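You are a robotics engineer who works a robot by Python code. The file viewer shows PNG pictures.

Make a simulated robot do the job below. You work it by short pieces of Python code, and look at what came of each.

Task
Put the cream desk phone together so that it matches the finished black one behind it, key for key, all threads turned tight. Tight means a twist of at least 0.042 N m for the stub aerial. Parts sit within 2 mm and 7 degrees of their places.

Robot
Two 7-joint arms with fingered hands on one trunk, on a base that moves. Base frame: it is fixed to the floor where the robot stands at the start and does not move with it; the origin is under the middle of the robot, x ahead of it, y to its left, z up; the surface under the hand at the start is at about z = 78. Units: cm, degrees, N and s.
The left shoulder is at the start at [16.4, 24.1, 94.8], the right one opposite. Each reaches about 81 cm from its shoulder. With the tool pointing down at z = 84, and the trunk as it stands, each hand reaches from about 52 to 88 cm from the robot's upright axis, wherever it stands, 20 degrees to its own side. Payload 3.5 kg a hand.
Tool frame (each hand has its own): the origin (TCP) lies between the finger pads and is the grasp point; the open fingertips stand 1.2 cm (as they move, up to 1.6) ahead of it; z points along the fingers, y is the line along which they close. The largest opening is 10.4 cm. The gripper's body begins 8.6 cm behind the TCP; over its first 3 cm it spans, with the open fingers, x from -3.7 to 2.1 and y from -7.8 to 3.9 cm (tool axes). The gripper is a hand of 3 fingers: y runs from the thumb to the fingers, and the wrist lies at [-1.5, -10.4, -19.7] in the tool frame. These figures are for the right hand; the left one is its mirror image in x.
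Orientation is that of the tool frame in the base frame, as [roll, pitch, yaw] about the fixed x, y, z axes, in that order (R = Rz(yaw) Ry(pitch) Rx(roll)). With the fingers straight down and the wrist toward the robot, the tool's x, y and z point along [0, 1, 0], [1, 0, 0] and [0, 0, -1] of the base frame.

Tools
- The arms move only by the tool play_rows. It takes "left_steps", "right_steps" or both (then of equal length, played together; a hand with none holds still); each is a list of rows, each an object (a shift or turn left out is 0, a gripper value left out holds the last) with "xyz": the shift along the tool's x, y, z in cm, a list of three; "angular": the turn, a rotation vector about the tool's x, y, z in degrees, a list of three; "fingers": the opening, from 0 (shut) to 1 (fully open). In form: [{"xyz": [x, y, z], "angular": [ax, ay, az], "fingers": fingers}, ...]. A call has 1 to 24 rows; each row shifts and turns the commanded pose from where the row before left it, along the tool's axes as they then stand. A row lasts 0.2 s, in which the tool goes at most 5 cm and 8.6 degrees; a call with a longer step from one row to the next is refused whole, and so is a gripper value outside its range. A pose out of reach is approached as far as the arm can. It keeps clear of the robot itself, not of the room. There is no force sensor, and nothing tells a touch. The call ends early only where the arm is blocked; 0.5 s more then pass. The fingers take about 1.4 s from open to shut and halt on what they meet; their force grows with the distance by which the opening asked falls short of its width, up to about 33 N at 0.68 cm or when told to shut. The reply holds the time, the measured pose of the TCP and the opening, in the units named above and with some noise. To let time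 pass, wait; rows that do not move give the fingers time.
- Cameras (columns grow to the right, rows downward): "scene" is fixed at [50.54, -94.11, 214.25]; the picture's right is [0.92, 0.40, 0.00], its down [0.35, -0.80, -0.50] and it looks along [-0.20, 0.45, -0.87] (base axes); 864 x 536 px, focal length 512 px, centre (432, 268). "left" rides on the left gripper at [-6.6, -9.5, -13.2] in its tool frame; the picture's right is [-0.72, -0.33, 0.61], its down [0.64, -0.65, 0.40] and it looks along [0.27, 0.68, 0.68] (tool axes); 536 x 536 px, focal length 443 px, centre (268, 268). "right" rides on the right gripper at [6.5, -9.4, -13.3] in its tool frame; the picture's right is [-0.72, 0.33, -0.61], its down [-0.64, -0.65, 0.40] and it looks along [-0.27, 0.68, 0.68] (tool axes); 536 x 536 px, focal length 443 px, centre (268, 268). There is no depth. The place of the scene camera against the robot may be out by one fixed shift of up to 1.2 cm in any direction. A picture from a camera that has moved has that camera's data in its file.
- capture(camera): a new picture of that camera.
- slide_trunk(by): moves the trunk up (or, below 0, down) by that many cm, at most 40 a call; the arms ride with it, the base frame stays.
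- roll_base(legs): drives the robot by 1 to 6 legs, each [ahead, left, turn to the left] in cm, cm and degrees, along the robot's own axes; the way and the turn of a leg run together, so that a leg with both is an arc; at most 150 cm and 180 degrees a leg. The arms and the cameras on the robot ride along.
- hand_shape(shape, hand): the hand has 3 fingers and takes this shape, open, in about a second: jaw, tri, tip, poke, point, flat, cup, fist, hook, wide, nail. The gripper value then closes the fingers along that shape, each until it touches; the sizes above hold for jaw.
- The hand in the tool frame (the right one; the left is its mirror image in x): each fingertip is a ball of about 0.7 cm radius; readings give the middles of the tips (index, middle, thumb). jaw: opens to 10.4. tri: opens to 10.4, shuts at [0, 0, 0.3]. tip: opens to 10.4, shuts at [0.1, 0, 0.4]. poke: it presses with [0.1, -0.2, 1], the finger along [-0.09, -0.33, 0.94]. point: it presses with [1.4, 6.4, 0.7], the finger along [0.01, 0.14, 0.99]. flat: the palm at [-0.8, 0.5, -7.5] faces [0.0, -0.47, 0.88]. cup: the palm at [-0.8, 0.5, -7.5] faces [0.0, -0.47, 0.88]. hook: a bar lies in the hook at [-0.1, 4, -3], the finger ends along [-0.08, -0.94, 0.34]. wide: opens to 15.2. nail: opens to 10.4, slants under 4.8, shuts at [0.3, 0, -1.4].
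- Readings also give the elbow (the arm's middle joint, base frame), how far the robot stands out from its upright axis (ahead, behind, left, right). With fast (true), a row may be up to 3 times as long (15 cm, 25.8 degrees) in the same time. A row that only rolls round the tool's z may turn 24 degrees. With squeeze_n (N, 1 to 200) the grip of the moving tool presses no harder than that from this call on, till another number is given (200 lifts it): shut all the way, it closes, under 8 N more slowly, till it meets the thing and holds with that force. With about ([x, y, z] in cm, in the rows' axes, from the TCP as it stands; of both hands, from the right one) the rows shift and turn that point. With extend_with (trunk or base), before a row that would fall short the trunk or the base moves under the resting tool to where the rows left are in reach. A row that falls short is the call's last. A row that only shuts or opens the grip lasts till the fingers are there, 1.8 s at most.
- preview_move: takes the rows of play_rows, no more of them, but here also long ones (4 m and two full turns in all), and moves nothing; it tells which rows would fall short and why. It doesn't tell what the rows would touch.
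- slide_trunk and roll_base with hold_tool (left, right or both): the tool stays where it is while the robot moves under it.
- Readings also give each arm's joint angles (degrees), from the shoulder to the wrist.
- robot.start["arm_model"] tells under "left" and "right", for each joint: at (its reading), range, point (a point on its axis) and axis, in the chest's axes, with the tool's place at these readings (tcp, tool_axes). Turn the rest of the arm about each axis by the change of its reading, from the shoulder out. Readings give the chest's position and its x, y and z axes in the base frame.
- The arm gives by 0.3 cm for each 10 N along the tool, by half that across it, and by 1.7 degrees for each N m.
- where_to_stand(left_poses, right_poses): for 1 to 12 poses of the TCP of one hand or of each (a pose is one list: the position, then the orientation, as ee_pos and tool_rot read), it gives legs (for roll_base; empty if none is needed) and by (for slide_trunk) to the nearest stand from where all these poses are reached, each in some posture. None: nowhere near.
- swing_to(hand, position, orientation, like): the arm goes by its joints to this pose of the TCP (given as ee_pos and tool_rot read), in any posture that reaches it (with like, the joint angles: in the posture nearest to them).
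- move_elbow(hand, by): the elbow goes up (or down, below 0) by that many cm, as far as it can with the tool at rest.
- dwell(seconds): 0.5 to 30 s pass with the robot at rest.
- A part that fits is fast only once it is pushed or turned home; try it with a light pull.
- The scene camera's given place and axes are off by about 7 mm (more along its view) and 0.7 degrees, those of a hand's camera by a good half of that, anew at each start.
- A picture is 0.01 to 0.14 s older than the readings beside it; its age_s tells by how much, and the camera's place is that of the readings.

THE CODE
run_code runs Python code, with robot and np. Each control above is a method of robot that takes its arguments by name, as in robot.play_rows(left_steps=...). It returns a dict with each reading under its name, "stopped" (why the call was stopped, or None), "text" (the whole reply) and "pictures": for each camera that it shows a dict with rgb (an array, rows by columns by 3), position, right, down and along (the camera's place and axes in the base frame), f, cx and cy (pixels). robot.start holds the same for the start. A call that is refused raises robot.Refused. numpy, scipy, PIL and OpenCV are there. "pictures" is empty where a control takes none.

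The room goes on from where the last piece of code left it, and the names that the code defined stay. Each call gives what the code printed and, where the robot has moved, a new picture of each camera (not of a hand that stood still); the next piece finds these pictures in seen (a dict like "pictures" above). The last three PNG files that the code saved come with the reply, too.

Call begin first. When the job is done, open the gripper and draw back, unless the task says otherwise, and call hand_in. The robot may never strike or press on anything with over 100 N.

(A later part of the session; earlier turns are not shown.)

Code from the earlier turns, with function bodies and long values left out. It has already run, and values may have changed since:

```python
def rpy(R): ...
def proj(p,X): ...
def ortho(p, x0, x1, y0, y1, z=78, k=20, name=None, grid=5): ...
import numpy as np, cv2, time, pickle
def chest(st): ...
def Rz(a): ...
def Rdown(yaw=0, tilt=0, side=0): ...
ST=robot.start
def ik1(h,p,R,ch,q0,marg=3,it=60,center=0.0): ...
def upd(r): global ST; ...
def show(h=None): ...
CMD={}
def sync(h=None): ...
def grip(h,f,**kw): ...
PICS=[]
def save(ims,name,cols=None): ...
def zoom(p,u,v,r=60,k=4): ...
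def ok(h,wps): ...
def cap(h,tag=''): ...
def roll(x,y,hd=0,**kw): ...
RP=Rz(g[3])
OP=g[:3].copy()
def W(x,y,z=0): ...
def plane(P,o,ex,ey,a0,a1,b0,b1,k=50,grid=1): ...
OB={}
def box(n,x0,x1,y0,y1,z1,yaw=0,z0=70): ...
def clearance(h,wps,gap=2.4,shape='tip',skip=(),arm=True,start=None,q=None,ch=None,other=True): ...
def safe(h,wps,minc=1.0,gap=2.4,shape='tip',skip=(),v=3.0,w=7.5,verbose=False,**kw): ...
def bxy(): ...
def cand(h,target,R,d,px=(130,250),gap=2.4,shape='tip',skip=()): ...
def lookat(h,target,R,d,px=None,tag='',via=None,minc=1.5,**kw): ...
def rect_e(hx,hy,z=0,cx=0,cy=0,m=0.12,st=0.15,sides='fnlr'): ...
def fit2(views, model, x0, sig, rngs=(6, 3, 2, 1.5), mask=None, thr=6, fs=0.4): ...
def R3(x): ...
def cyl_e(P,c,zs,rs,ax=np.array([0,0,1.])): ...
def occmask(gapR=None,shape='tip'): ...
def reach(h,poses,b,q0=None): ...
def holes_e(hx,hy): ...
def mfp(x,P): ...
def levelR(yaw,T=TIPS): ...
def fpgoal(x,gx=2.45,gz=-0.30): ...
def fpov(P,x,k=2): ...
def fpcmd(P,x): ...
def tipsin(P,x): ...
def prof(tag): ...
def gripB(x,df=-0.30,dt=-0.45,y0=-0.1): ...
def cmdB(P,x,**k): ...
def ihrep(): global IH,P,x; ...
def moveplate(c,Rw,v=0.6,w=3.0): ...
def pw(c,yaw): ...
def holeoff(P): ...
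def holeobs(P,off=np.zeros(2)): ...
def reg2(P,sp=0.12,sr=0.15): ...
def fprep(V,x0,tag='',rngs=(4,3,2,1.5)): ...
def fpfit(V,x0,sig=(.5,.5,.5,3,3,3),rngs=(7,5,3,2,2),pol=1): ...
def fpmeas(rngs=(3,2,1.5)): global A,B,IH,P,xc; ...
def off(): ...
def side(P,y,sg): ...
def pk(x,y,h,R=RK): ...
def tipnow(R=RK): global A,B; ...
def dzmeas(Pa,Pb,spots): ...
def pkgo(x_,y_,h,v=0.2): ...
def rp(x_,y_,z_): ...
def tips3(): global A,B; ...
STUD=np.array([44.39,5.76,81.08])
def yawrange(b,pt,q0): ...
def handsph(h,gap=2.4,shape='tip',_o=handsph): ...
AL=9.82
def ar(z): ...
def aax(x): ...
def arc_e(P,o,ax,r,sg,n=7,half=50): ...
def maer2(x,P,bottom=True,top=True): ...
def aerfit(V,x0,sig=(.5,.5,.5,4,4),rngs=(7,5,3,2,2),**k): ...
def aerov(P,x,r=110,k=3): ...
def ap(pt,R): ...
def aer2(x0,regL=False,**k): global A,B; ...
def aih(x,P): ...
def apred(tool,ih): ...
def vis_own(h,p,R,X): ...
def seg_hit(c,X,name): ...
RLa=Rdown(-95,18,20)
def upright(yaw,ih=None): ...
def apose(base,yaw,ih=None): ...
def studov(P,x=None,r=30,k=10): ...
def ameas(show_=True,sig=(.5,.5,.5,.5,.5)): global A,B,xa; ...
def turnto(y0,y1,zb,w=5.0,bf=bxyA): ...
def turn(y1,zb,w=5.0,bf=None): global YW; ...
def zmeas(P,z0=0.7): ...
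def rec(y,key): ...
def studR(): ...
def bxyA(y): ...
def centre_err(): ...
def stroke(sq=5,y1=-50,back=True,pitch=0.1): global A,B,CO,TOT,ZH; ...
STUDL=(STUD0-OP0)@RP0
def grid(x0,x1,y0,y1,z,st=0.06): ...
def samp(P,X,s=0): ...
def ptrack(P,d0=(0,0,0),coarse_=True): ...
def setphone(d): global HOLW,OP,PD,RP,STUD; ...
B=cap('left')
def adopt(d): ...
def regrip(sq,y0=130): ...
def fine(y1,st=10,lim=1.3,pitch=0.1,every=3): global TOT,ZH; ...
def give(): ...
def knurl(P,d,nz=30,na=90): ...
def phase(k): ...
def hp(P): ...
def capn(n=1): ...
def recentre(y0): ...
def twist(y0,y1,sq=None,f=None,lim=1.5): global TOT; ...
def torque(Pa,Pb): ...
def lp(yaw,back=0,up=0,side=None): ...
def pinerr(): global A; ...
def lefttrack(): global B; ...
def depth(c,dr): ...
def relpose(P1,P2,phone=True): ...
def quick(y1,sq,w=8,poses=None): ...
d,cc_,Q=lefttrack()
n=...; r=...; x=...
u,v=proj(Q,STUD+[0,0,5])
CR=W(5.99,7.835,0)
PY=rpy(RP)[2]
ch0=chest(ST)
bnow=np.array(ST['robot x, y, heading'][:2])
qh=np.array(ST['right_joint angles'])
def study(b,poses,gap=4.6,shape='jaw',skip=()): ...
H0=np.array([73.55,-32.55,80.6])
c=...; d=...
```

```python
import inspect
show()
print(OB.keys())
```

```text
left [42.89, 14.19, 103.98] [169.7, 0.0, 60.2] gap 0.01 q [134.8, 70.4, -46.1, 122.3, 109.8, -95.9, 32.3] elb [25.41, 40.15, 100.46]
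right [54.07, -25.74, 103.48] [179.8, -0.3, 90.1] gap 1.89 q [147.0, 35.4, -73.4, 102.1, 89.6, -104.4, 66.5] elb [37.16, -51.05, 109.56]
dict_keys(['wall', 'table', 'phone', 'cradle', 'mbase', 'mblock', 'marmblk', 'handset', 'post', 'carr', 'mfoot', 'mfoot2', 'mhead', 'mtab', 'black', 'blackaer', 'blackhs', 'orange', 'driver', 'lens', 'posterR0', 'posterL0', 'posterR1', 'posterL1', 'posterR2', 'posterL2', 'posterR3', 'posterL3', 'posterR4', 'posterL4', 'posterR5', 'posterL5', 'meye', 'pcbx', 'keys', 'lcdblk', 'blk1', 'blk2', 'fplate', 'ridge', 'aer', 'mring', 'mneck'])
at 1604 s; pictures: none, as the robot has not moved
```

```python
for k,v in OB.items():
    if not k.startswith('poster'): print(k,np.round(v,1) if not isinstance(v,(tuple,list)) else [np.round(a,1) for a in v])
H0=np.array((73.55,-32.55,80.6))
PH1=lookat('right',H0,Rdown(0,-15,0),26,px=(140,240),tag='hs1',shape='jaw')
show()
save([PH1['rgb']],'a.png',1)
```

```text
wall [array([100.7,   0. , 160. ]), array([ 20., 150.,  90.]), array([[ 1., -0.,  0.],
       [ 0.,  1.,  0.],
       [ 0.,  0.,  1.]])]
table [array([ 59.2, -25. ,  74. ]), array([ 30.8, 105. ,   4. ]), array([[ 1., -0.,  0.],
       [ 0.,  1.,  0.],
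       [ 0.,  0.,  1.]])]
phone [array([39. , 12. , 79.5]), array([7.6, 8.1, 1.5]), array([[ 1. , -0.1,  0. ],
       [ 0.1,  1. ,  0. ],
       [ 0. ,  0. ,  1. ]])]
cradle [array([42.1, 17.3, 81.7]), array([1.6, 2.6, 2. ]), array([[ 1. , -0.1,  0. ],
       [ 0.1,  1. ,  0. ],
       [ 0. ,  0. ,  1. ]])]
mbase [array([ 43.8, -28.1,  75.2]), array([12.2,  8.9,  5.1]), array([[ 1., -0.,  0.],
       [ 0.,  1.,  0.],
       [ 0.,  0.,  1.]])]
mblock [array([ 34.8, -26.8,  78.5]), array([3.2, 3.8, 8.5]), array([[1., 0., 0.],
       [0., 1., 0.],
       [0., 0., 1.]])]
marmblk [array([ 64. , -36.6,  76.2]), array([2.8, 3.1, 6.1]), array([[1., 0., 0.],
       [0., 1., 0.],
       [0., 0., 1.]])]
handset [array([ 73.6, -32.6,  75.3]), array([2.3, 7.6, 5.3]), array([[ 1., -0.,  0.],
       [ 0.,  1.,  0.],
       [ 0.,  0.,  1.]])]
post [array([ 65.9, -47.8,  85. ]), array([ 1.4,  1.4, 15. ]), array([[1., 0., 0.],
       [0., 1., 0.],
       [0., 0., 1.]])]
carr [array([ 65.8, -47.8,  79. ]), array([2. , 2.2, 9. ]), array([[1., 0., 0.],
       [0., 1., 0.],
       [0., 0., 1.]])]
mfoot [array([ 65.9, -53.2,  74.1]), array([3.9, 7.9, 4.1]), array([[1., 0., 0.],
       [0., 1., 0.],
       [0., 0., 1.]])]
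mfoot2 [array([ 66. , -48.2,  75. ]), array([2.4, 2.2, 5. ]), array([[1., 0., 0.],
       [0., 1., 0.],
       [0., 0., 1.]])]
mhead [array([ 65.6, -57. ,  81.8]), array([ 4. ,  5.1, 11.8]), array([[1., 0., 0.],
       [0., 1., 0.],
       [0., 0., 1.]])]
mtab [array([ 71.3, -56.2,  85.8]), array([2.3, 1.2, 0.8]), array([[1., 0., 0.],
       [0., 1., 0.],
       [0., 0., 1.]])]
black [array([68.8, 14.5, 76.2]), array([7.6, 8.1, 6.1]), array([[ 1. ,  0.2,  0. ],
       [-0.2,  1. , -0. ],
       [-0. ,  0. ,  1. ]])]
blackaer [array([73.8,  6.6, 80.6]), array([ 0.6,  0.6, 10.6]), array([[1., 0., 0.],
       [0., 1., 0.],
       [0., 0., 1.]])]
blackhs [array([72.8, 20.5, 83.5]), array([ 2.2,  3. , 13.5]), array([[ 1. ,  0.2,  0. ],
       [-0.2,  1. , -0. ],
       [-0. ,  0. ,  1. ]])]
orange [array([57.3, 29.8, 75.5]), array([2. , 2.2, 5.5]), array([[1., 0., 0.],
       [0., 1., 0.],
       [0., 0., 1.]])]
driver [array([52.5, 43.5, 81.5]), array([ 2.5,  2.5, 11.5]), array([[1., 0., 0.],
       [0., 1., 0.],
       [0., 0., 1.]])]
lens [array([ 54.5, -44. ,  75.5]), array([4.5, 4. , 5.5]), array([[1., 0., 0.],
       [0., 1., 0.],
       [0., 0., 1.]])]
meye [array([ 60.2, -56.8,  82.5]), array([ 2.8,  5.2, 12.5]), array([[1., 0., 0.],
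       [0., 1., 0.],
       [0., 0., 1.]])]
pcbx [array([ 33.7, -11.5,  74.4]), array([1.9, 1.1, 4.4]), array([[ 1. ,  0.3,  0. ],
       [-0.3,  1. , -0. ],
       [-0. ,  0. ,  1. ]])]
keys [array([36.5,  9. , 81.6]), array([3.5, 4.3, 0.5]), array([[ 1. , -0.1,  0. ],
       [ 0.1,  1. ,  0. ],
       [ 0. ,  0. ,  1. ]])]
lcdblk [array([54.3, -4.6, 74.5]), array([0.8, 2.6, 4.5]), array([[1., 0., 0.],
       [0., 1., 0.],
       [0., 0., 1.]])]
blk1 [array([60.2, -6.6, 74.7]), array([0.8, 3.6, 4.7]), array([[1., 0., 0.],
       [0., 1., 0.],
       [0., 0., 1.]])]
blk2 [array([68.6, -6.6, 74.7]), array([1. , 3.6, 4.7]), array([[1., 0., 0.],
       [0., 1., 0.],
       [0., 0., 1.]])]
fplate [array([38.3,  9.1, 81.3]), array([6.2, 5. , 0.3]), array([[ 1. , -0.1,  0. ],
       [ 0.1,  1. ,  0. ],
       [ 0. ,  0. ,  1. ]])]
ridge [array([43.7,  9.5, 82. ]), array([0.4, 3.4, 0.4]), array([[ 1. , -0.1,  0. ],
       [ 0.1,  1. ,  0. ],
       [ 0. ,  0. ,  1. ]])]
aer [array([45.8,  6.2, 86.2]), array([0.6, 0.6, 5.1]), array([[1., 0., 0.],
       [0., 1., 0.],
       [0., 0., 1.]])]
mring [array([ 64. , -25.5,  75.8]), array([4. , 4. , 5.8]), array([[1., 0., 0.],
       [0., 1., 0.],
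       [0., 0., 1.]])]
mneck [array([ 64. , -31.3,  75.2]), array([2. , 2.3, 5.2]), array([[1., 0., 0.],
       [0., 1., 0.],
       [0., 0., 1.]])]
left [42.89, 14.19, 103.99] [169.7, 0.0, 60.2] gap 0.01 q [134.5, 70.6, -46.2, 122.5, 109.7, -95.7, 32.2] elb [25.13, 40.08, 101.11]
right [69.62, -38.4, 89.46] [-165.1, 0.1, 90.1] gap 1.89 q [127.8, 36.0, -80.9, 65.8, 82.1, -91.1, 29.3] elb [40.86, -50.82, 101.37]
at 1607 s; pictures: scene, right, a.png
```

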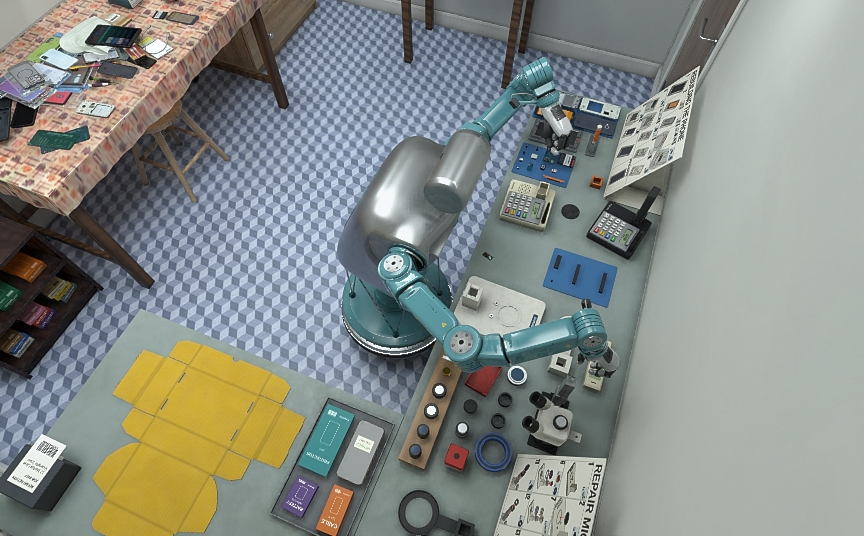

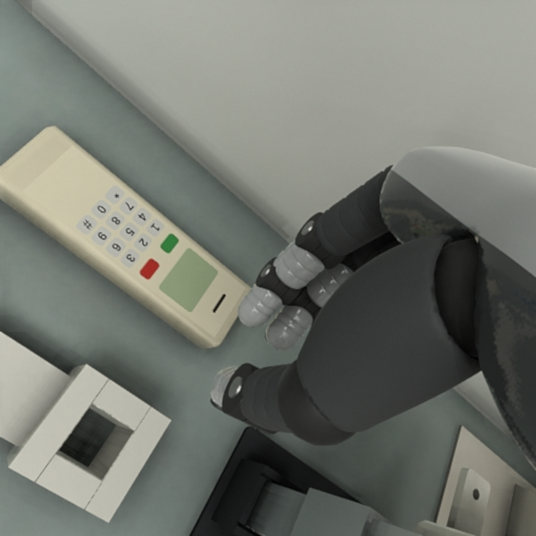

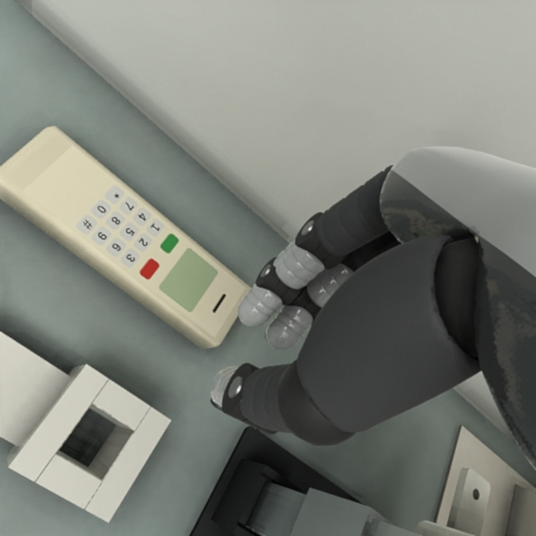

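```python
cur=CMD['right']
PH2=lookat('right',H0+[0,2,0],Rdown(-45,10,0),25,px=(150,240),tag='hs2',shape='jaw',via=[(cur[0]+[-3,2,6],cur[1])])
save([PH2['rgb'],PICS[205]['rgb'],PICS[206]['rgb']],'a.png',3)
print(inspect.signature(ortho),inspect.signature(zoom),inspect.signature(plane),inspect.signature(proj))
```

```text
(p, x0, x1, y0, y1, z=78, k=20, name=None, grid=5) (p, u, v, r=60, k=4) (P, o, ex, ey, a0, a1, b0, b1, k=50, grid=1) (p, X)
at 1610 s; pictures: scene, right, a.png
```

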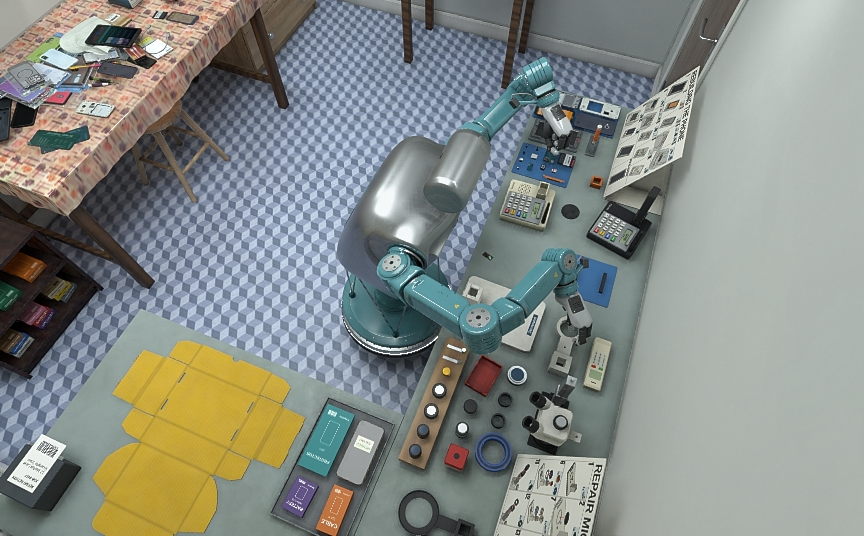

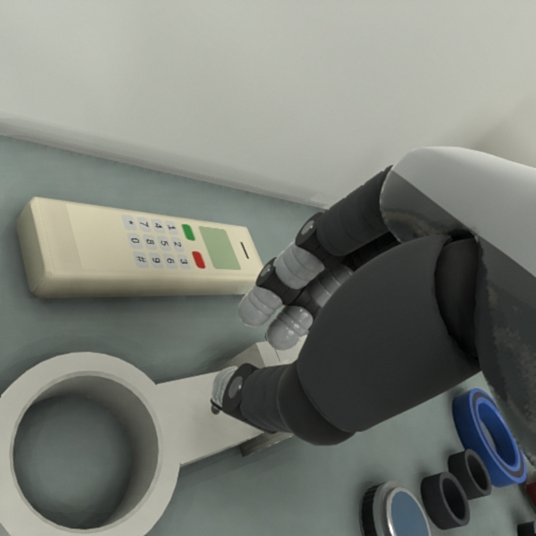

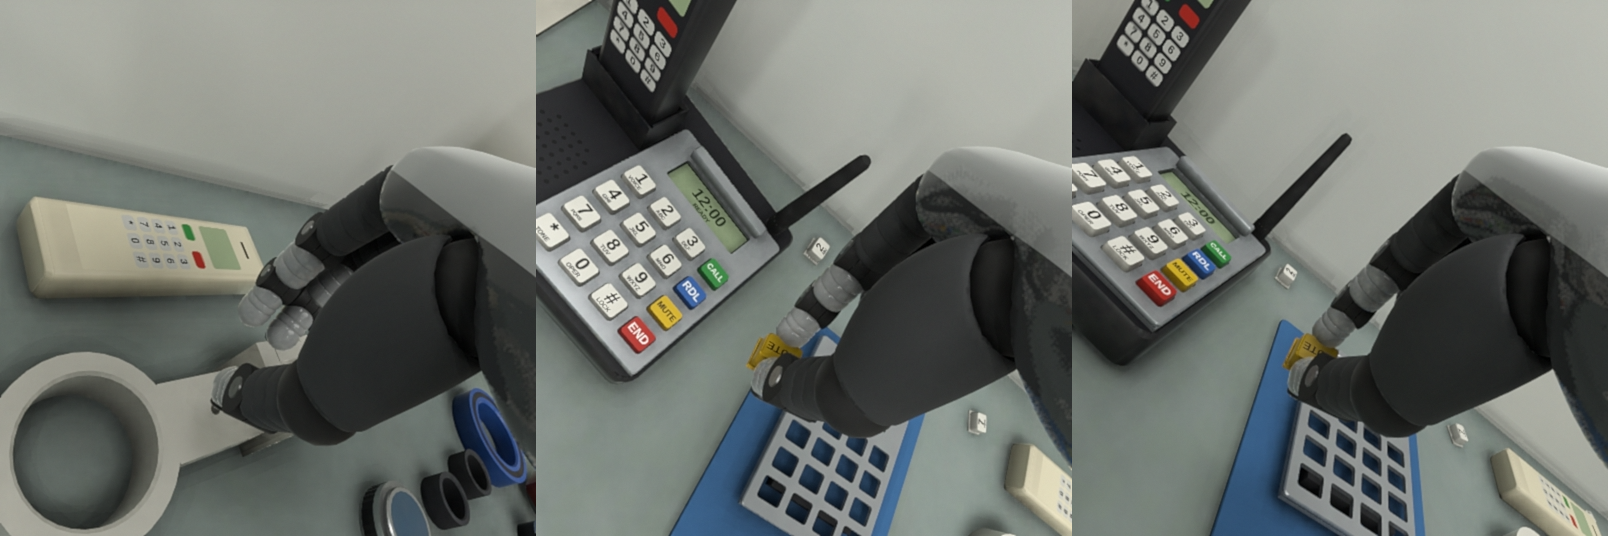

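```python
cur=CMD['right']
PH3=lookat('right',H0+[0,0,0],Rdown(20,0,-20),25,px=(150,200),tag='hs3',shape='jaw',via=[(cur[0]+[0,-3,4],cur[1])])
ims=[plane(P,np.array([73.55,-32.55,80.6]),Rz(1.7)@np.array([0,-1,0.]),Rz(1.7)@np.array([1,0,0.]),-9,9,-4,4,k=60,grid=1) for P in (PH1,PH2,PH3)]
save(ims,'a.png',1)
```

```text
at 1614 s; pictures: scene, right, a.png
```

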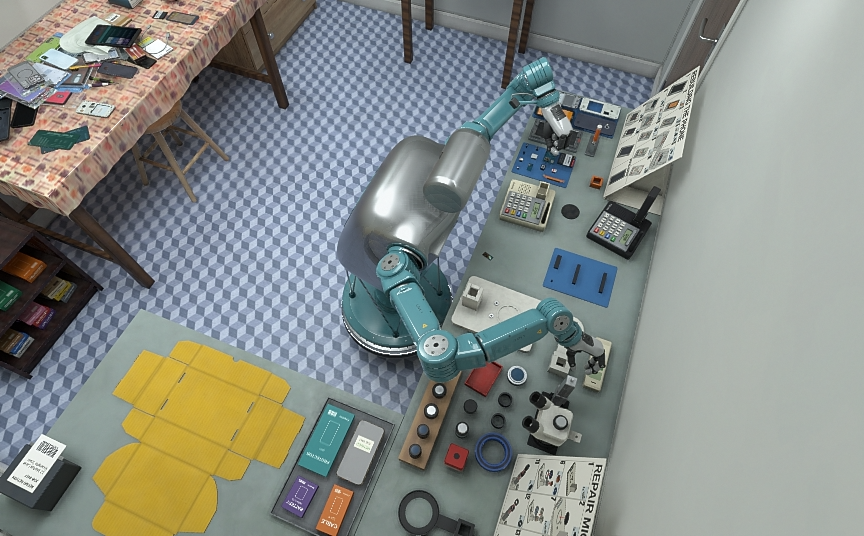

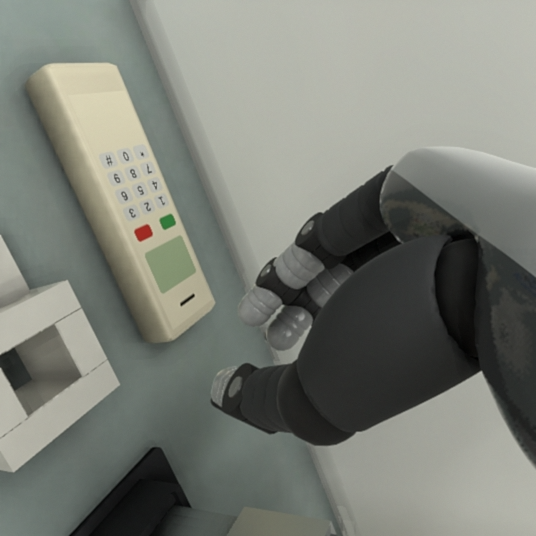

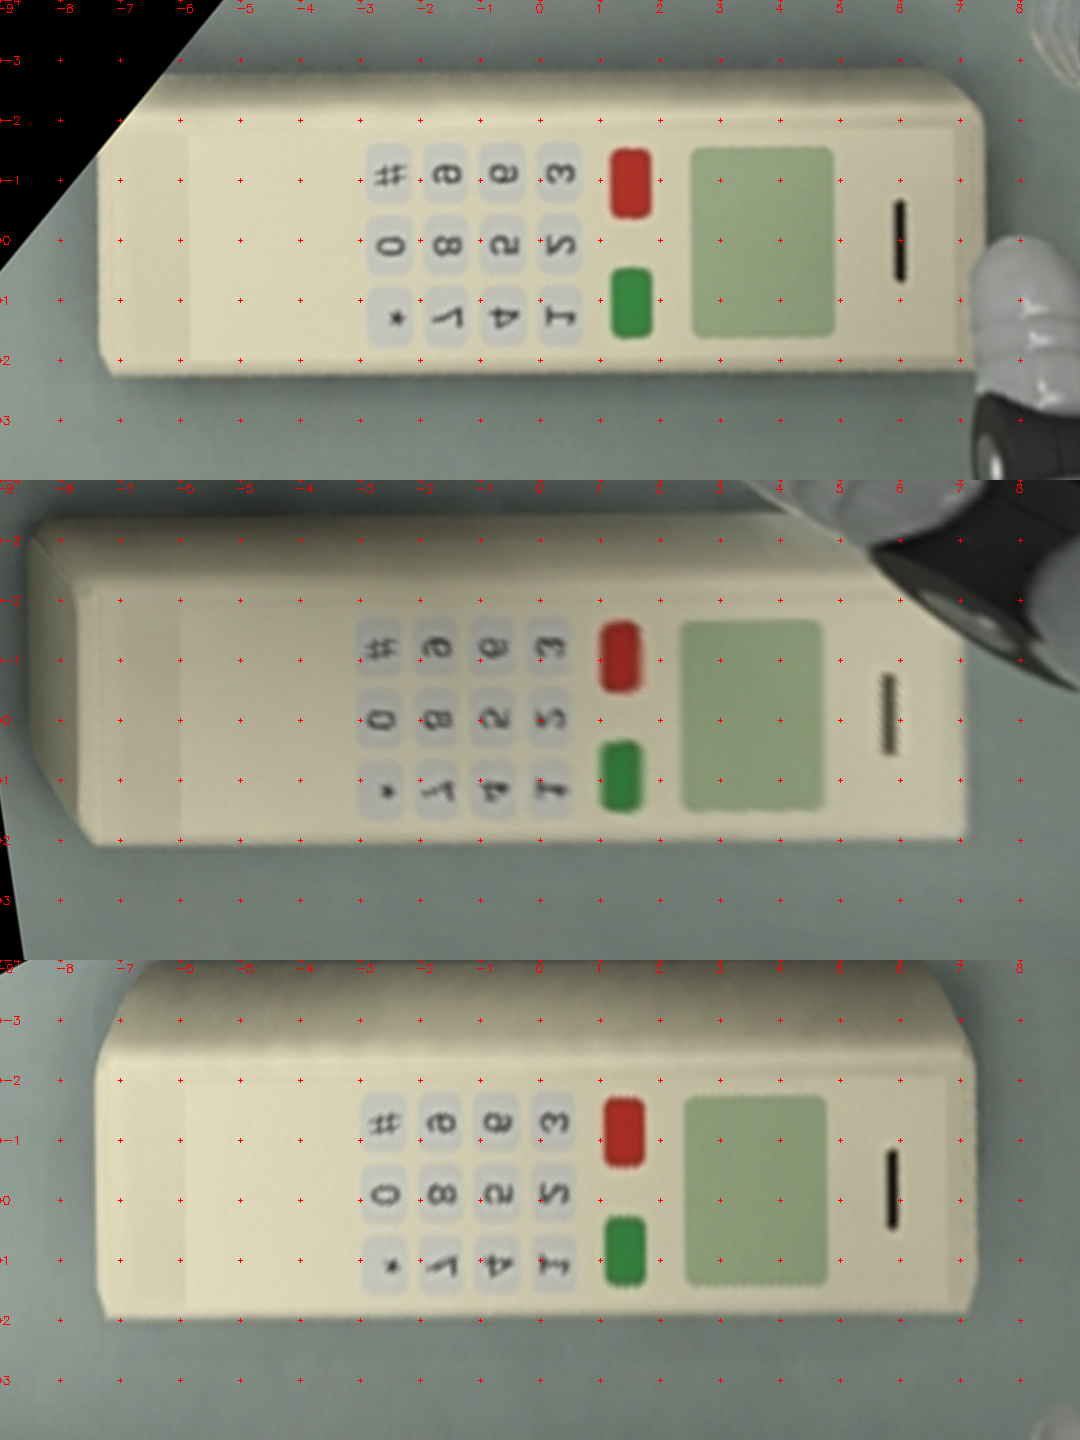

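```python
from scipy.optimize import least_squares
from scipy import ndimage as ndi
def hs_feats(P,o,ex,ey,k=40,dbg=False):
    # ex: toward earpiece, ey: across. returns pixel coords of feature centroids
    a0,a1,b0,b1=-4.5,7.0,-2.3,2.3
    im=plane(P,o,ex,ey,a0,a1,b0,b1,k=k,grid=0).astype(float)
    r,gg,b=im[...,0],im[...,1],im[...,2]; s=r+gg+b+1e-6
    out={}
    masks=dict(red=(r/s>0.47),green=(gg/s>0.44),screen=((gg-r)/s>0.02)&((gg-b)/s>0.07)&(gg/s<0.43))
    for n,m in masks.items():
        m=ndi.binary_opening(m,iterations=3); lab,nn=ndi.label(m)
        if nn==0: continue
        ar=ndi.sum(m,lab,range(1,nn+1)); j=np.argmax(ar)+1
        cy,cx=ndi.center_of_mass(lab==j); a=a0+(cx+.5)/k;bb=b0+(cy+.5)/k
        out[n]=(proj(P,o+a*ex+bb*ey),round(a,3),round(bb,3),round(ar[j-1]/k/k,2))
    return out
o_=np.array([73.55,-32.55,80.6]);ex_=Rz(1.7)@np.array([0,-1,0.]);ey_=Rz(1.7)@np.array([1,0,0.])
FF=[hs_feats(P,o_,ex_,ey_) for P in (PH1,PH2,PH3)]
for f_ in FF: print({k:v[1:] for k,v in f_.items()})
for n in ('red','green','screen'):
    s=least_squares(lambda X:np.concatenate([proj(P,X)-f_[n][0] for P,f_ in zip((PH1,PH2,PH3),FF)]),o_)
    print(n,s.x.round(3),s.fun.round(1))
for P in (PH1,PH2,PH3): print(np.round(P['position'],1))
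save([zoom(PH2,70,250,60,5),zoom(PH3,75,90,60,5),zoom(PH3,165,300,60,5),zoom(PH1,205,305,60,5)],'a.png',2)
```

```text
{'red': (np.float64(1.514), np.float64(-0.939), np.float64(0.72)), 'green': (np.float64(1.53), np.float64(1.054), np.float64(0.64)), 'screen': (np.float64(3.718), np.float64(0.041), np.float64(7.12))}
{'red': (np.float64(1.346), np.float64(-1.045), np.float64(0.69)), 'green': (np.float64(1.362), np.float64(0.943), np.float64(0.58)), 'screen': (np.float64(3.53), np.float64(-0.077), np.float64(6.87))}
{'red': (np.float64(1.405), np.float64(-1.123), np.float64(0.71)), 'green': (np.float64(1.424), np.float64(0.853), np.float64(0.61)), 'screen': (np.float64(3.597), np.float64(-0.155), np.float64(7.12))}
red [ 72.671 -34.06   80.43 ] [-1.1  0.1 -0.5 -0.2  1.   0.8]
green [ 74.678 -34.02   80.427] [-1.   0.1 -0.5 -0.1  1.   0.7]
screen [ 73.729 -36.249  80.417] [-1.1  0.1 -0.5 -0.2  1.   0.8]
[ 63.7 -32.2 104.7]
[ 60.8 -16.9  97.6]
[ 56.  -32.8  98.5]
at 1614 s; pictures: a.png
```

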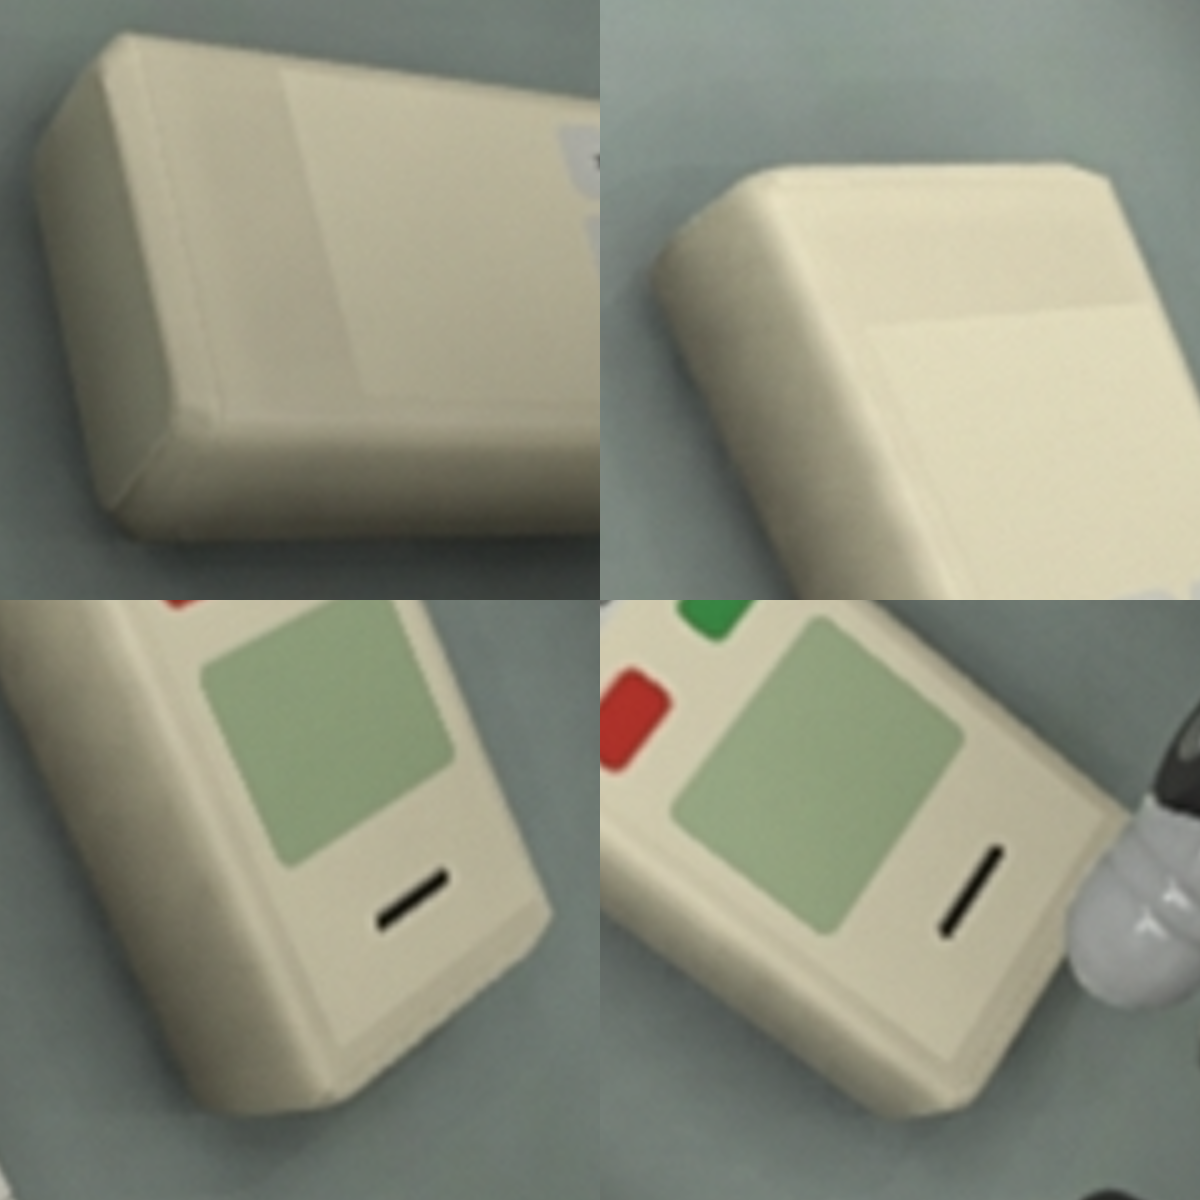

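```python
o_=np.array([73.66,-32.55,80.425])
ims=[]
for P in (PH1,PH2,PH3):
    f_=hs_feats(P,o_,ex_,ey_); print({k:tuple(float(a) for a in v[1:]) for k,v in f_.items()})
    k=100; im=plane(P,o_,ex_,ey_,-8.5,8.5,-5,3,k=k,grid=0).astype(float)
    yel=(im[...,0]-im[...,2])/(im.sum(2)+1)
    def edge(prof,c0,lo,hi):
        d=np.abs(np.gradient(ndi.gaussian_filter1d(prof,2))); i0,i1=int((lo-c0)*k),int((hi-c0)*k); i=i0+np.argmax(d[i0:i1]); w=d[i-8:i+9]; return round(float(c0+(np.sum(w*np.arange(i-8,i+9))/w.sum()+.5)/k),3)
    L=im.mean(2)
    for a in (-5,-2,2,5):
        sl=slice(int((a+8.5-0.5)*k),int((a+8.5+0.5)*k))
        print('  a',a,'far',edge(L[:,sl].mean(1),-5,1.8,2.6),'near',edge(yel[:,sl].mean(1),-5,-4.8,-2.4))
    sl=slice(int(4.0*k),int(5*k))
    print('  ends',edge(L[sl].mean(0),-8.5,-8.3,-7),edge(L[sl].mean(0),-8.5,7,8.3), 'cam',np.round([(P['position']-o_)@e for e in (ex_,ey_,[0,0,1])],2))
    gr=(im[...,1]-im[...,0]); sl2=slice(int((3+8.5)*k),int((4.4+8.5)*k))
    print('  screen b',edge(L[:,sl2].mean(1),-5,-1.8,-1.3),edge(L[:,sl2].mean(1),-5,1.3,1.8),'a',edge(L[int(4*k):int(6*k)].mean(0),-8.5,2.2,2.8),edge(L[int(4*k):int(6*k)].mean(0),-8.5,4.6,5.2))
    sl2=slice(int((1.3+8.5)*k),int((1.7+8.5)*k))
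    print('  keys b',[edge(L[:,sl2].mean(1),-5,*r) for r in ((-1.8,-1.3),(-0.7,-0.2),(0.2,0.7),(1.3,1.8))],'a',[edge(L[int(3.7*k):int(4.3*k)].mean(0),-8.5,*r) for r in ((0.9,1.4),(1.6,2.1))], 'slot',[edge(L[int(4.6*k):int(5.4*k)].mean(0),-8.5,*r) for r in ((5.6,5.97),(5.97,6.4))])
```

```text
{'red': (1.525, -0.985, 0.71), 'green': (1.539, 1.024, 0.65), 'screen': (3.746, 0.002, 7.22)}
  a -5 far 2.223 near -2.841
  a -2 far 2.201 near -2.866
  a 2 far 2.172 near -2.904
  a 5 far 2.159 near -2.914
  ends -7.413 7.475 cam [-0.64 -9.93 24.26]
  screen b -1.604 1.612 a 2.535 4.948
  keys b [-1.572, -0.396, 0.433, 1.614] a [1.183, 1.872] slot [5.961, 6.132]
{'red': (1.523, -1.035, 0.7), 'green': (1.539, 0.97, 0.59), 'screen': (3.729, -0.059, 7.01)}
  a -5 far 2.114 near -3.423
  a -2 far 2.083 near -3.454
  a 2 far 2.056 near -3.492
  a 5 far 2.036 near -3.296
  ends -7.612 7.295 cam [-16.04 -12.42  17.18]
  screen b -1.665 1.557 a 2.536 4.943
  keys b [-1.641, -0.444, 0.377, 1.566] a [1.184, 1.864] slot [5.94, 6.147]
{'red': (1.416, -1.079, 0.72), 'green': (1.437, 0.927, 0.63), 'screen': (3.631, -0.095, 7.26)}
  a -5 far 2.033 near -3.932
  a -2 far 2.015 near -3.973
  a 2 far 1.975 near -4.003
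  a 5 far 1.956 near -4.016
  ends -7.478 7.342 cam [ -0.32 -17.7   18.12]
  screen b -1.695 1.514 a 2.43 4.837
  keys b [-1.653, -0.495, 0.345, 1.515] a [1.076, 1.766] slot [5.848, 6.02]
at 1614 s; pictures: none, as the robot has not moved
```

```python
HSE=[(rect_e(1.2,1.6,0,3.70,0,m=0.3,st=(5,5)),1),(rect_e(0.345,0.59,0,1.49,1.0,m=0.2,st=(2,1.5)),1),(rect_e(0.345,0.59,0,1.49,-1.0,m=0.2,st=(2,1.5)),1)]
HSK=[(rect_e(0.38,0.5,0,0.31-0.95*i,1.2*j,m=0.22,st=(1.5,1.5)),1) for i in range(4) for j in(-1,0,1)]
def hspose(x,Rref): return x[:3],Rref@R3(x)
def hs_sil(c,R,P,hy=2.3,T=2.4,r=0.4,a=np.linspace(-7,7,29)):
    cam=R.T@(np.array(P['position'])-c); out=[]
    C=np.array([(sy*(hy-r),z) for sy in(-1,1) for z in(-r,-T+r)]); d=C-cam[1:]; L=np.linalg.norm(d,axis=1)
    m=d.mean(0); m/=np.linalg.norm(m); ang=np.arctan2(m[0]*d[:,1]-m[1]*d[:,0],d@m)
    for sg in(-1,1):
        aa=ang+sg*np.arcsin(r/L); i=np.argmax(sg*aa); t=aa[i]
        u=np.array([m[0]*np.cos(t)-m[1]*np.sin(t),m[0]*np.sin(t)+m[1]*np.cos(t)]); n=sg*np.array([-u[1],u[0]]); pt=C[i]+r*n
        X=np.c_[a,np.tile(pt,(len(a),1))]; out.append((X@R.T+c,np.tile(R@np.r_[0,n],(len(a),1)),np.tile(R[:,0],(len(a),1)),0))
    return out
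def hsmodel(Rref,sil=True,keys=False):
    def m(x,P):
        c,R=hspose(x,Rref); o=[]
        if R[:,2]@(np.array(P['position'])-c)>1:
            o+=[(E[0]@R.T+c,E[1]@R.T,E[2]@R.T,pol) for E,pol in HSE+(HSK if keys else [])]
        if sil: o+=hs_sil(c,R,P)
        return o
    return m
def hsdraw(P,c,R,k=2,extra=None,crop=None):
    im=cv2.resize(np.ascontiguousarray(P['rgb']),None,fx=k,fy=k,interpolation=cv2.INTER_CUBIC)
    pts=[E[0]@R.T+c for E,_ in HSE+HSK]+[s[0] for s in hs_sil(c,R,P)]
    E=rect_e(0.95,2.05,0,0,0,m=0.2,st=(5,3))[0]; pts.append(np.c_[np.full(len(E),-7.5),E[:,1],E[:,0]-1.2]@R.T+c)
    for X in pts:
        for u in proj(P,X): cv2.circle(im,(int(u[0]*k),int(u[1]*k)),1,(255,0,0),-1)
    if extra is not None:
        for u in proj(P,extra): cv2.circle(im,(int(u[0]*k),int(u[1]*k)),1,(0,0,255),-1)
    if crop: im=im[crop[2]*k:crop[3]*k,crop[0]*k:crop[1]*k]
    return im
Rh0=Rz(-90+1.3)
xs=[]
for V in ([PH1],[PH2],[PH3],[PH1,PH2,PH3]):
    x,rms,n=fit2(V,hsmodel(Rh0,keys=True),[73.63,-32.58,80.43,0,0,0],[.3,.3,.3,2,2,2],rngs=(4,2.5,1.5),mask=occmask(shape='jaw'),thr=4); print(x.round(3),round(rms,2),n); xs.append(x)
HC,HR=hspose(xs[-1],Rh0)
save([hsdraw(P,HC,HR,k=2,crop=(0,300,40,380)) for P in (PH1,PH2,PH3)],'a.png',3)
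print(ST['right_fingertips'])
```

```text
[ 73.691 -32.585  80.428  -0.114  -0.266   0.474] 0.15 192
[ 73.675 -32.601  80.377  -0.505  -0.549   0.214] 0.19 165
[ 73.824 -32.511  80.193  -0.328  -0.306   0.695] 0.17 188
[ 73.733 -32.596  80.303  -0.322  -0.426   0.425] 0.35 534
[[0.65, 1.72, 0.43], [-1.06, 1.72, 0.4], [0.03, -1.77, 0.29]]
at 1614 s; pictures: a.png
```

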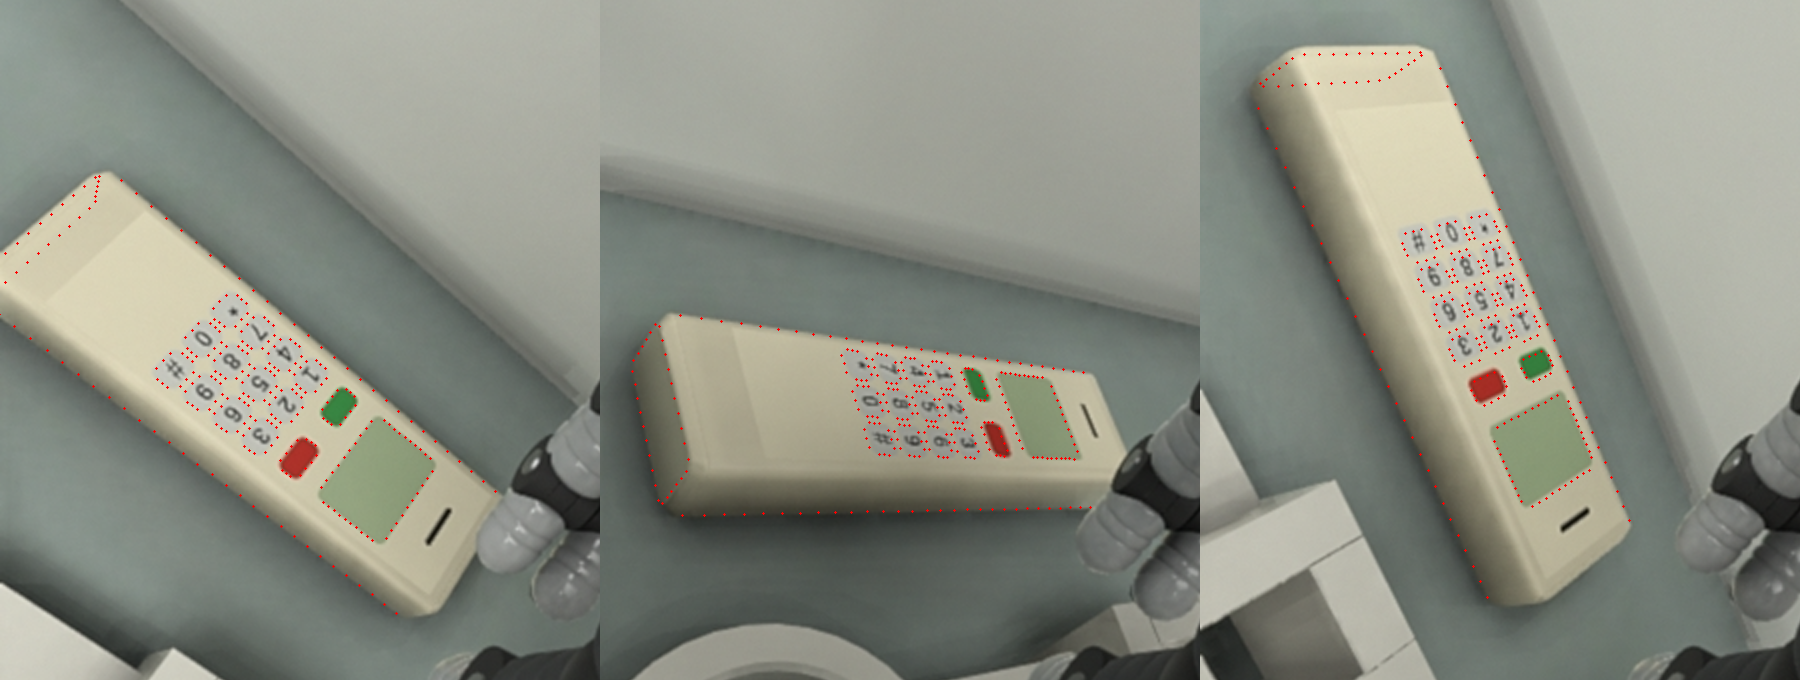

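```python
HC=np.array([73.69,-32.59,80.43]); HY=1.0; HR=Rz(-90+HY)
RG=Rdown(HY,0,12); pG=HC+HR@np.array([0.9,0,0]); pG[2]=79.68
print(pG,RG.round(2))
for dz in (8,3,0):
    print(dz,clearance('right',[(pG+[0,0,dz],RG)],start=(pG+[0,0,dz],RG),gap=6.4,shape='jaw',skip=('handset','table'),arm=False))
cur=CMD['right']
wps=[(np.array([70,-33.5,92.]),Rdown(5,0,0)),(pG+[0,0,8],RG),(pG,RG)]
print(ok('right',wps)); print(clearance('right',wps,gap=6.4,shape='jaw',skip=('handset','table')))
ch0=chest(ST); bnow=np.array(ST['robot x, y, heading'][:2]); qh=np.array(ST['right_joint angles'])
CR=W(5.99,7.835,0); RF=Rdown(90+PY,0,-78)
for b in ((-21,12),(-21,20),(-25,20),(-20,30),(-16,20),(-25,28)):
    o=np.r_[np.array(b)-bnow,0]
    poses=[(np.array([62,-25,103.])+o,RG)]+[((1-t)*(np.array([62,-25,103.])+o)+t*(CR+[0,0,17]),Rdown(HY+t*(90+PY-HY),0,12-90*t)) for t in np.linspace(0.125,1,8)]+[(CR+[0,0,12],RF),(CR+[0,0,8.4],RF)]
    print(b,study(b,poses,gap=4.6,skip=('cradle','handset')))
print(ST['text'][:1500] if 'text' in ST else '')
print([ (j['range']) for j in robot.start['arm_model']['right']['joints']] if 'joints' in robot.start['arm_model']['right'] else robot.start['arm_model']['right'].keys())
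```

```text
[ 73.706 -33.49   79.68 ] [[-0.02  1.   -0.  ]
 [ 0.98  0.02  0.21]
 [ 0.21  0.   -0.98]]
8 [(1.73, 'wall', 36), (4.69, 'post', 52), (5.05, 'marmblk', 0), (6.51, 'mring', 0)]
3 [(1.73, 'wall', 36), (1.88, 'marmblk', 2), (2.67, 'post', 53), (3.34, 'mneck', 0)]
0 [(1.29, 'marmblk', 5), (1.73, 'wall', 36), (2.18, 'mneck', 3), (2.47, 'post', 53)]
(True, 'every row is in reach\nright fingertips at the last pose, as now bent (base frame): [[75.4, -32.7, 79.6], [75.6, -34.4, 79.2], [71.9, -33.4, 79.5]]')
[(1.29, 'marmblk', 5), (1.73, 'wall', 36), (2.18, 'mneck', 3), (2.47, 'post', 53)]
(-21, 12) ([0.0, 0.0, 0.0, 0.0, 0.0, 0.0, 0.0, 0.0, 0.0, 0.0, 0.0], [128, 24, -104, 122, 9, -54, 18], [(4.11, 'phone', 37), (4.2, 'fplate', 37), (4.6, 'keys', 37)])
(-21, 20) ([0.0, 0.0, 0.0, 0.0, 0.0, 0.0, 0.0, 0.0, 0.0, 0.0, 0.0], [123, 42, -100, 131, 9, -47, 8], [(4.11, 'phone', 37), (4.2, 'fplate', 37), (4.6, 'keys', 37)])
(-25, 20) ([0.0, 0.0, 0.0, 0.0, 0.0, 0.0, 0.0, 0.0, 0.0, 0.0, 0.0], [120, 41, -97, 122, 11, -40, 4], [(4.11, 'phone', 37), (4.2, 'fplate', 37), (4.6, 'keys', 37)])
(-20, 30) ([0.0, 0.0, 0.0, 0.0, 0.0, 0.0, 0.0, 0.0, 0.0, 0.0, 0.0], [118, 65, -94, 137, 16, -32, -5], [(4.11, 'phone', 37), (4.2, 'fplate', 37), (4.6, 'keys', 37)])
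(-16, 20) ([0.0, 0.0, 0.0, 0.0, 0.0, 0.0, 0.0, 0.0, 0.0, 0.2, 0.5], [124, 42, -100, 140, 9, -56, 10], [(4.11, 'phone', 37), (4.2, 'fplate', 37), (4.6, 'keys', 37)])
(-25, 28) ([0.0, 0.0, 0.0, 0.0, 0.0, 0.0, 0.0, 0.0, 0.0, 0.0, 0.0], [116, 56, -93, 125, 18, -29, -8], [(4.11, 'phone', 37), (4.2, 'fplate', 37), (4.6, 'keys', 37)])
t: 1614.1
left_ee_pos: [42.74, 14.16, 104.04]
left_tool_rot: [169.7, 0.0, 60.2]
left_finger_gap: 0.01
left_shape: fist
left_fingertips: [[-0.57, -0.61, -5.71], [1.0, -0.7, -5.69], [-1.87, 1.86, -1.93]]
left_joint angles: [132.8, 70.6, -45.0, 122.9, 109.3, -95.7, 32.3]
left_elbow: [25.65, 40.17, 100.76]
right_ee_pos: [68.43, -39.13, 88.25]
right_tool_rot: [-180.0, 19.7, 109.9]
right_finger_gap: 1.89
right_shape: jaw
right_fingertips: [[0.65, 1.72, 0.43], [-1.06, 1.72, 0.4], [0.03, -1.77, 0.29]]
right_joint angles: [139.2, 47.9, -102.6, 95.5, 74.3, -69.6, 24.9]
right_elbow: [36.09, -56.09, 104.05]
trunk travel left (down, up): [-4.9, 70.5]
robot x, y, heading: [-1.5, -11.85, 0.4]
stands out: [74.9, 24.0, 59.2, 51.6]
chest position: [13.39, -11.79, 95.72]
chest axes: [[0.9157, 0.0059, -0.4018], [-0.0065, 1.0, 0.0], [0.4018, 0.0026, 0.9157]]
dict_keys(['at', 'range', 'point', 'axis', 'slides', 'tcp', 'tool_axes'])
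at 1614 s; pictures: scene
```

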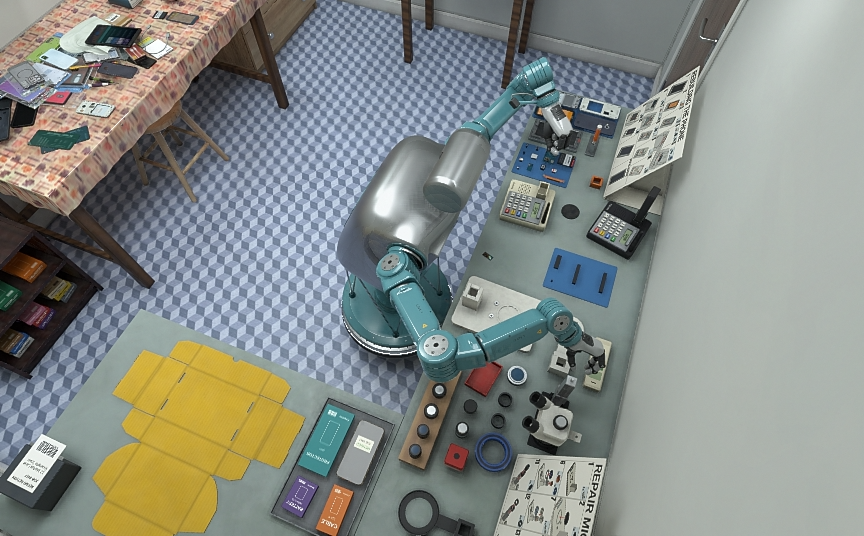

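```python
safe('right',[(np.array([70,-33.5,92.]),Rdown(5,0,0))],shape='jaw',gap=2)
grip('right',0.62)
safe('right',[(pG+[0,0,8],RG),(pG+[0,0,3.2],RG)],shape='jaw',gap=6.4,skip=('handset',),v=2)
upd(robot.dwell(seconds=0.6)); P=cap('right','hs_hover'); show(); print(ST['right_fingertips'])
x,rms,n=fit2([P],hsmodel(HR,keys=True),[*HC,0,0,0],[.3,.3,.3,2,2,2],rngs=(6,4,2.5,1.5),mask=occmask(shape='jaw'),thr=4); print(x.round(3),round(rms,2),n)
c,R=hspose(x,HR); tp,tR=P['tool']; print('tool',tp.round(2),'handset in tool',(tR.T@(c-tp)).round(2))
tips=np.array(ST['right_fingertips'])@tR.T+tp; print('tips in handset frame',((tips-c)@R).round(2))
save([hsdraw(P,c,R,k=2)],'a.png',1)
```

```text
left [42.74, 14.17, 104.04] [169.7, 0.0, 60.2] gap 0.01 q [135.2, 70.4, -46.3, 122.2, 109.9, -96.0, 32.3] elb [25.29, 39.91, 100.75]
right [73.68, -33.46, 83.11] [-180.0, -12.0, 91.2] gap 6.37 q [127.5, 41.8, -97.5, 78.9, 84.4, -57.7, 44.0] elb [39.53, -53.77, 100.21]
[[0.55, 3.94, 0.39], [-1.07, 3.86, 0.35], [0.0, -4.07, 0.31]]
[ 73.622 -32.639  80.428   0.047  -0.435   0.254] 0.14 68
tool [ 73.66 -33.44  83.07] handset in tool [ 0.23 -0.02  2.75]
tips in handset frame [[ 0.19  3.97  2.35]
 [ 1.78  3.89  2.05]
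 [ 0.76 -4.04  2.36]]
at 1619 s; pictures: scene, right, a.png
```

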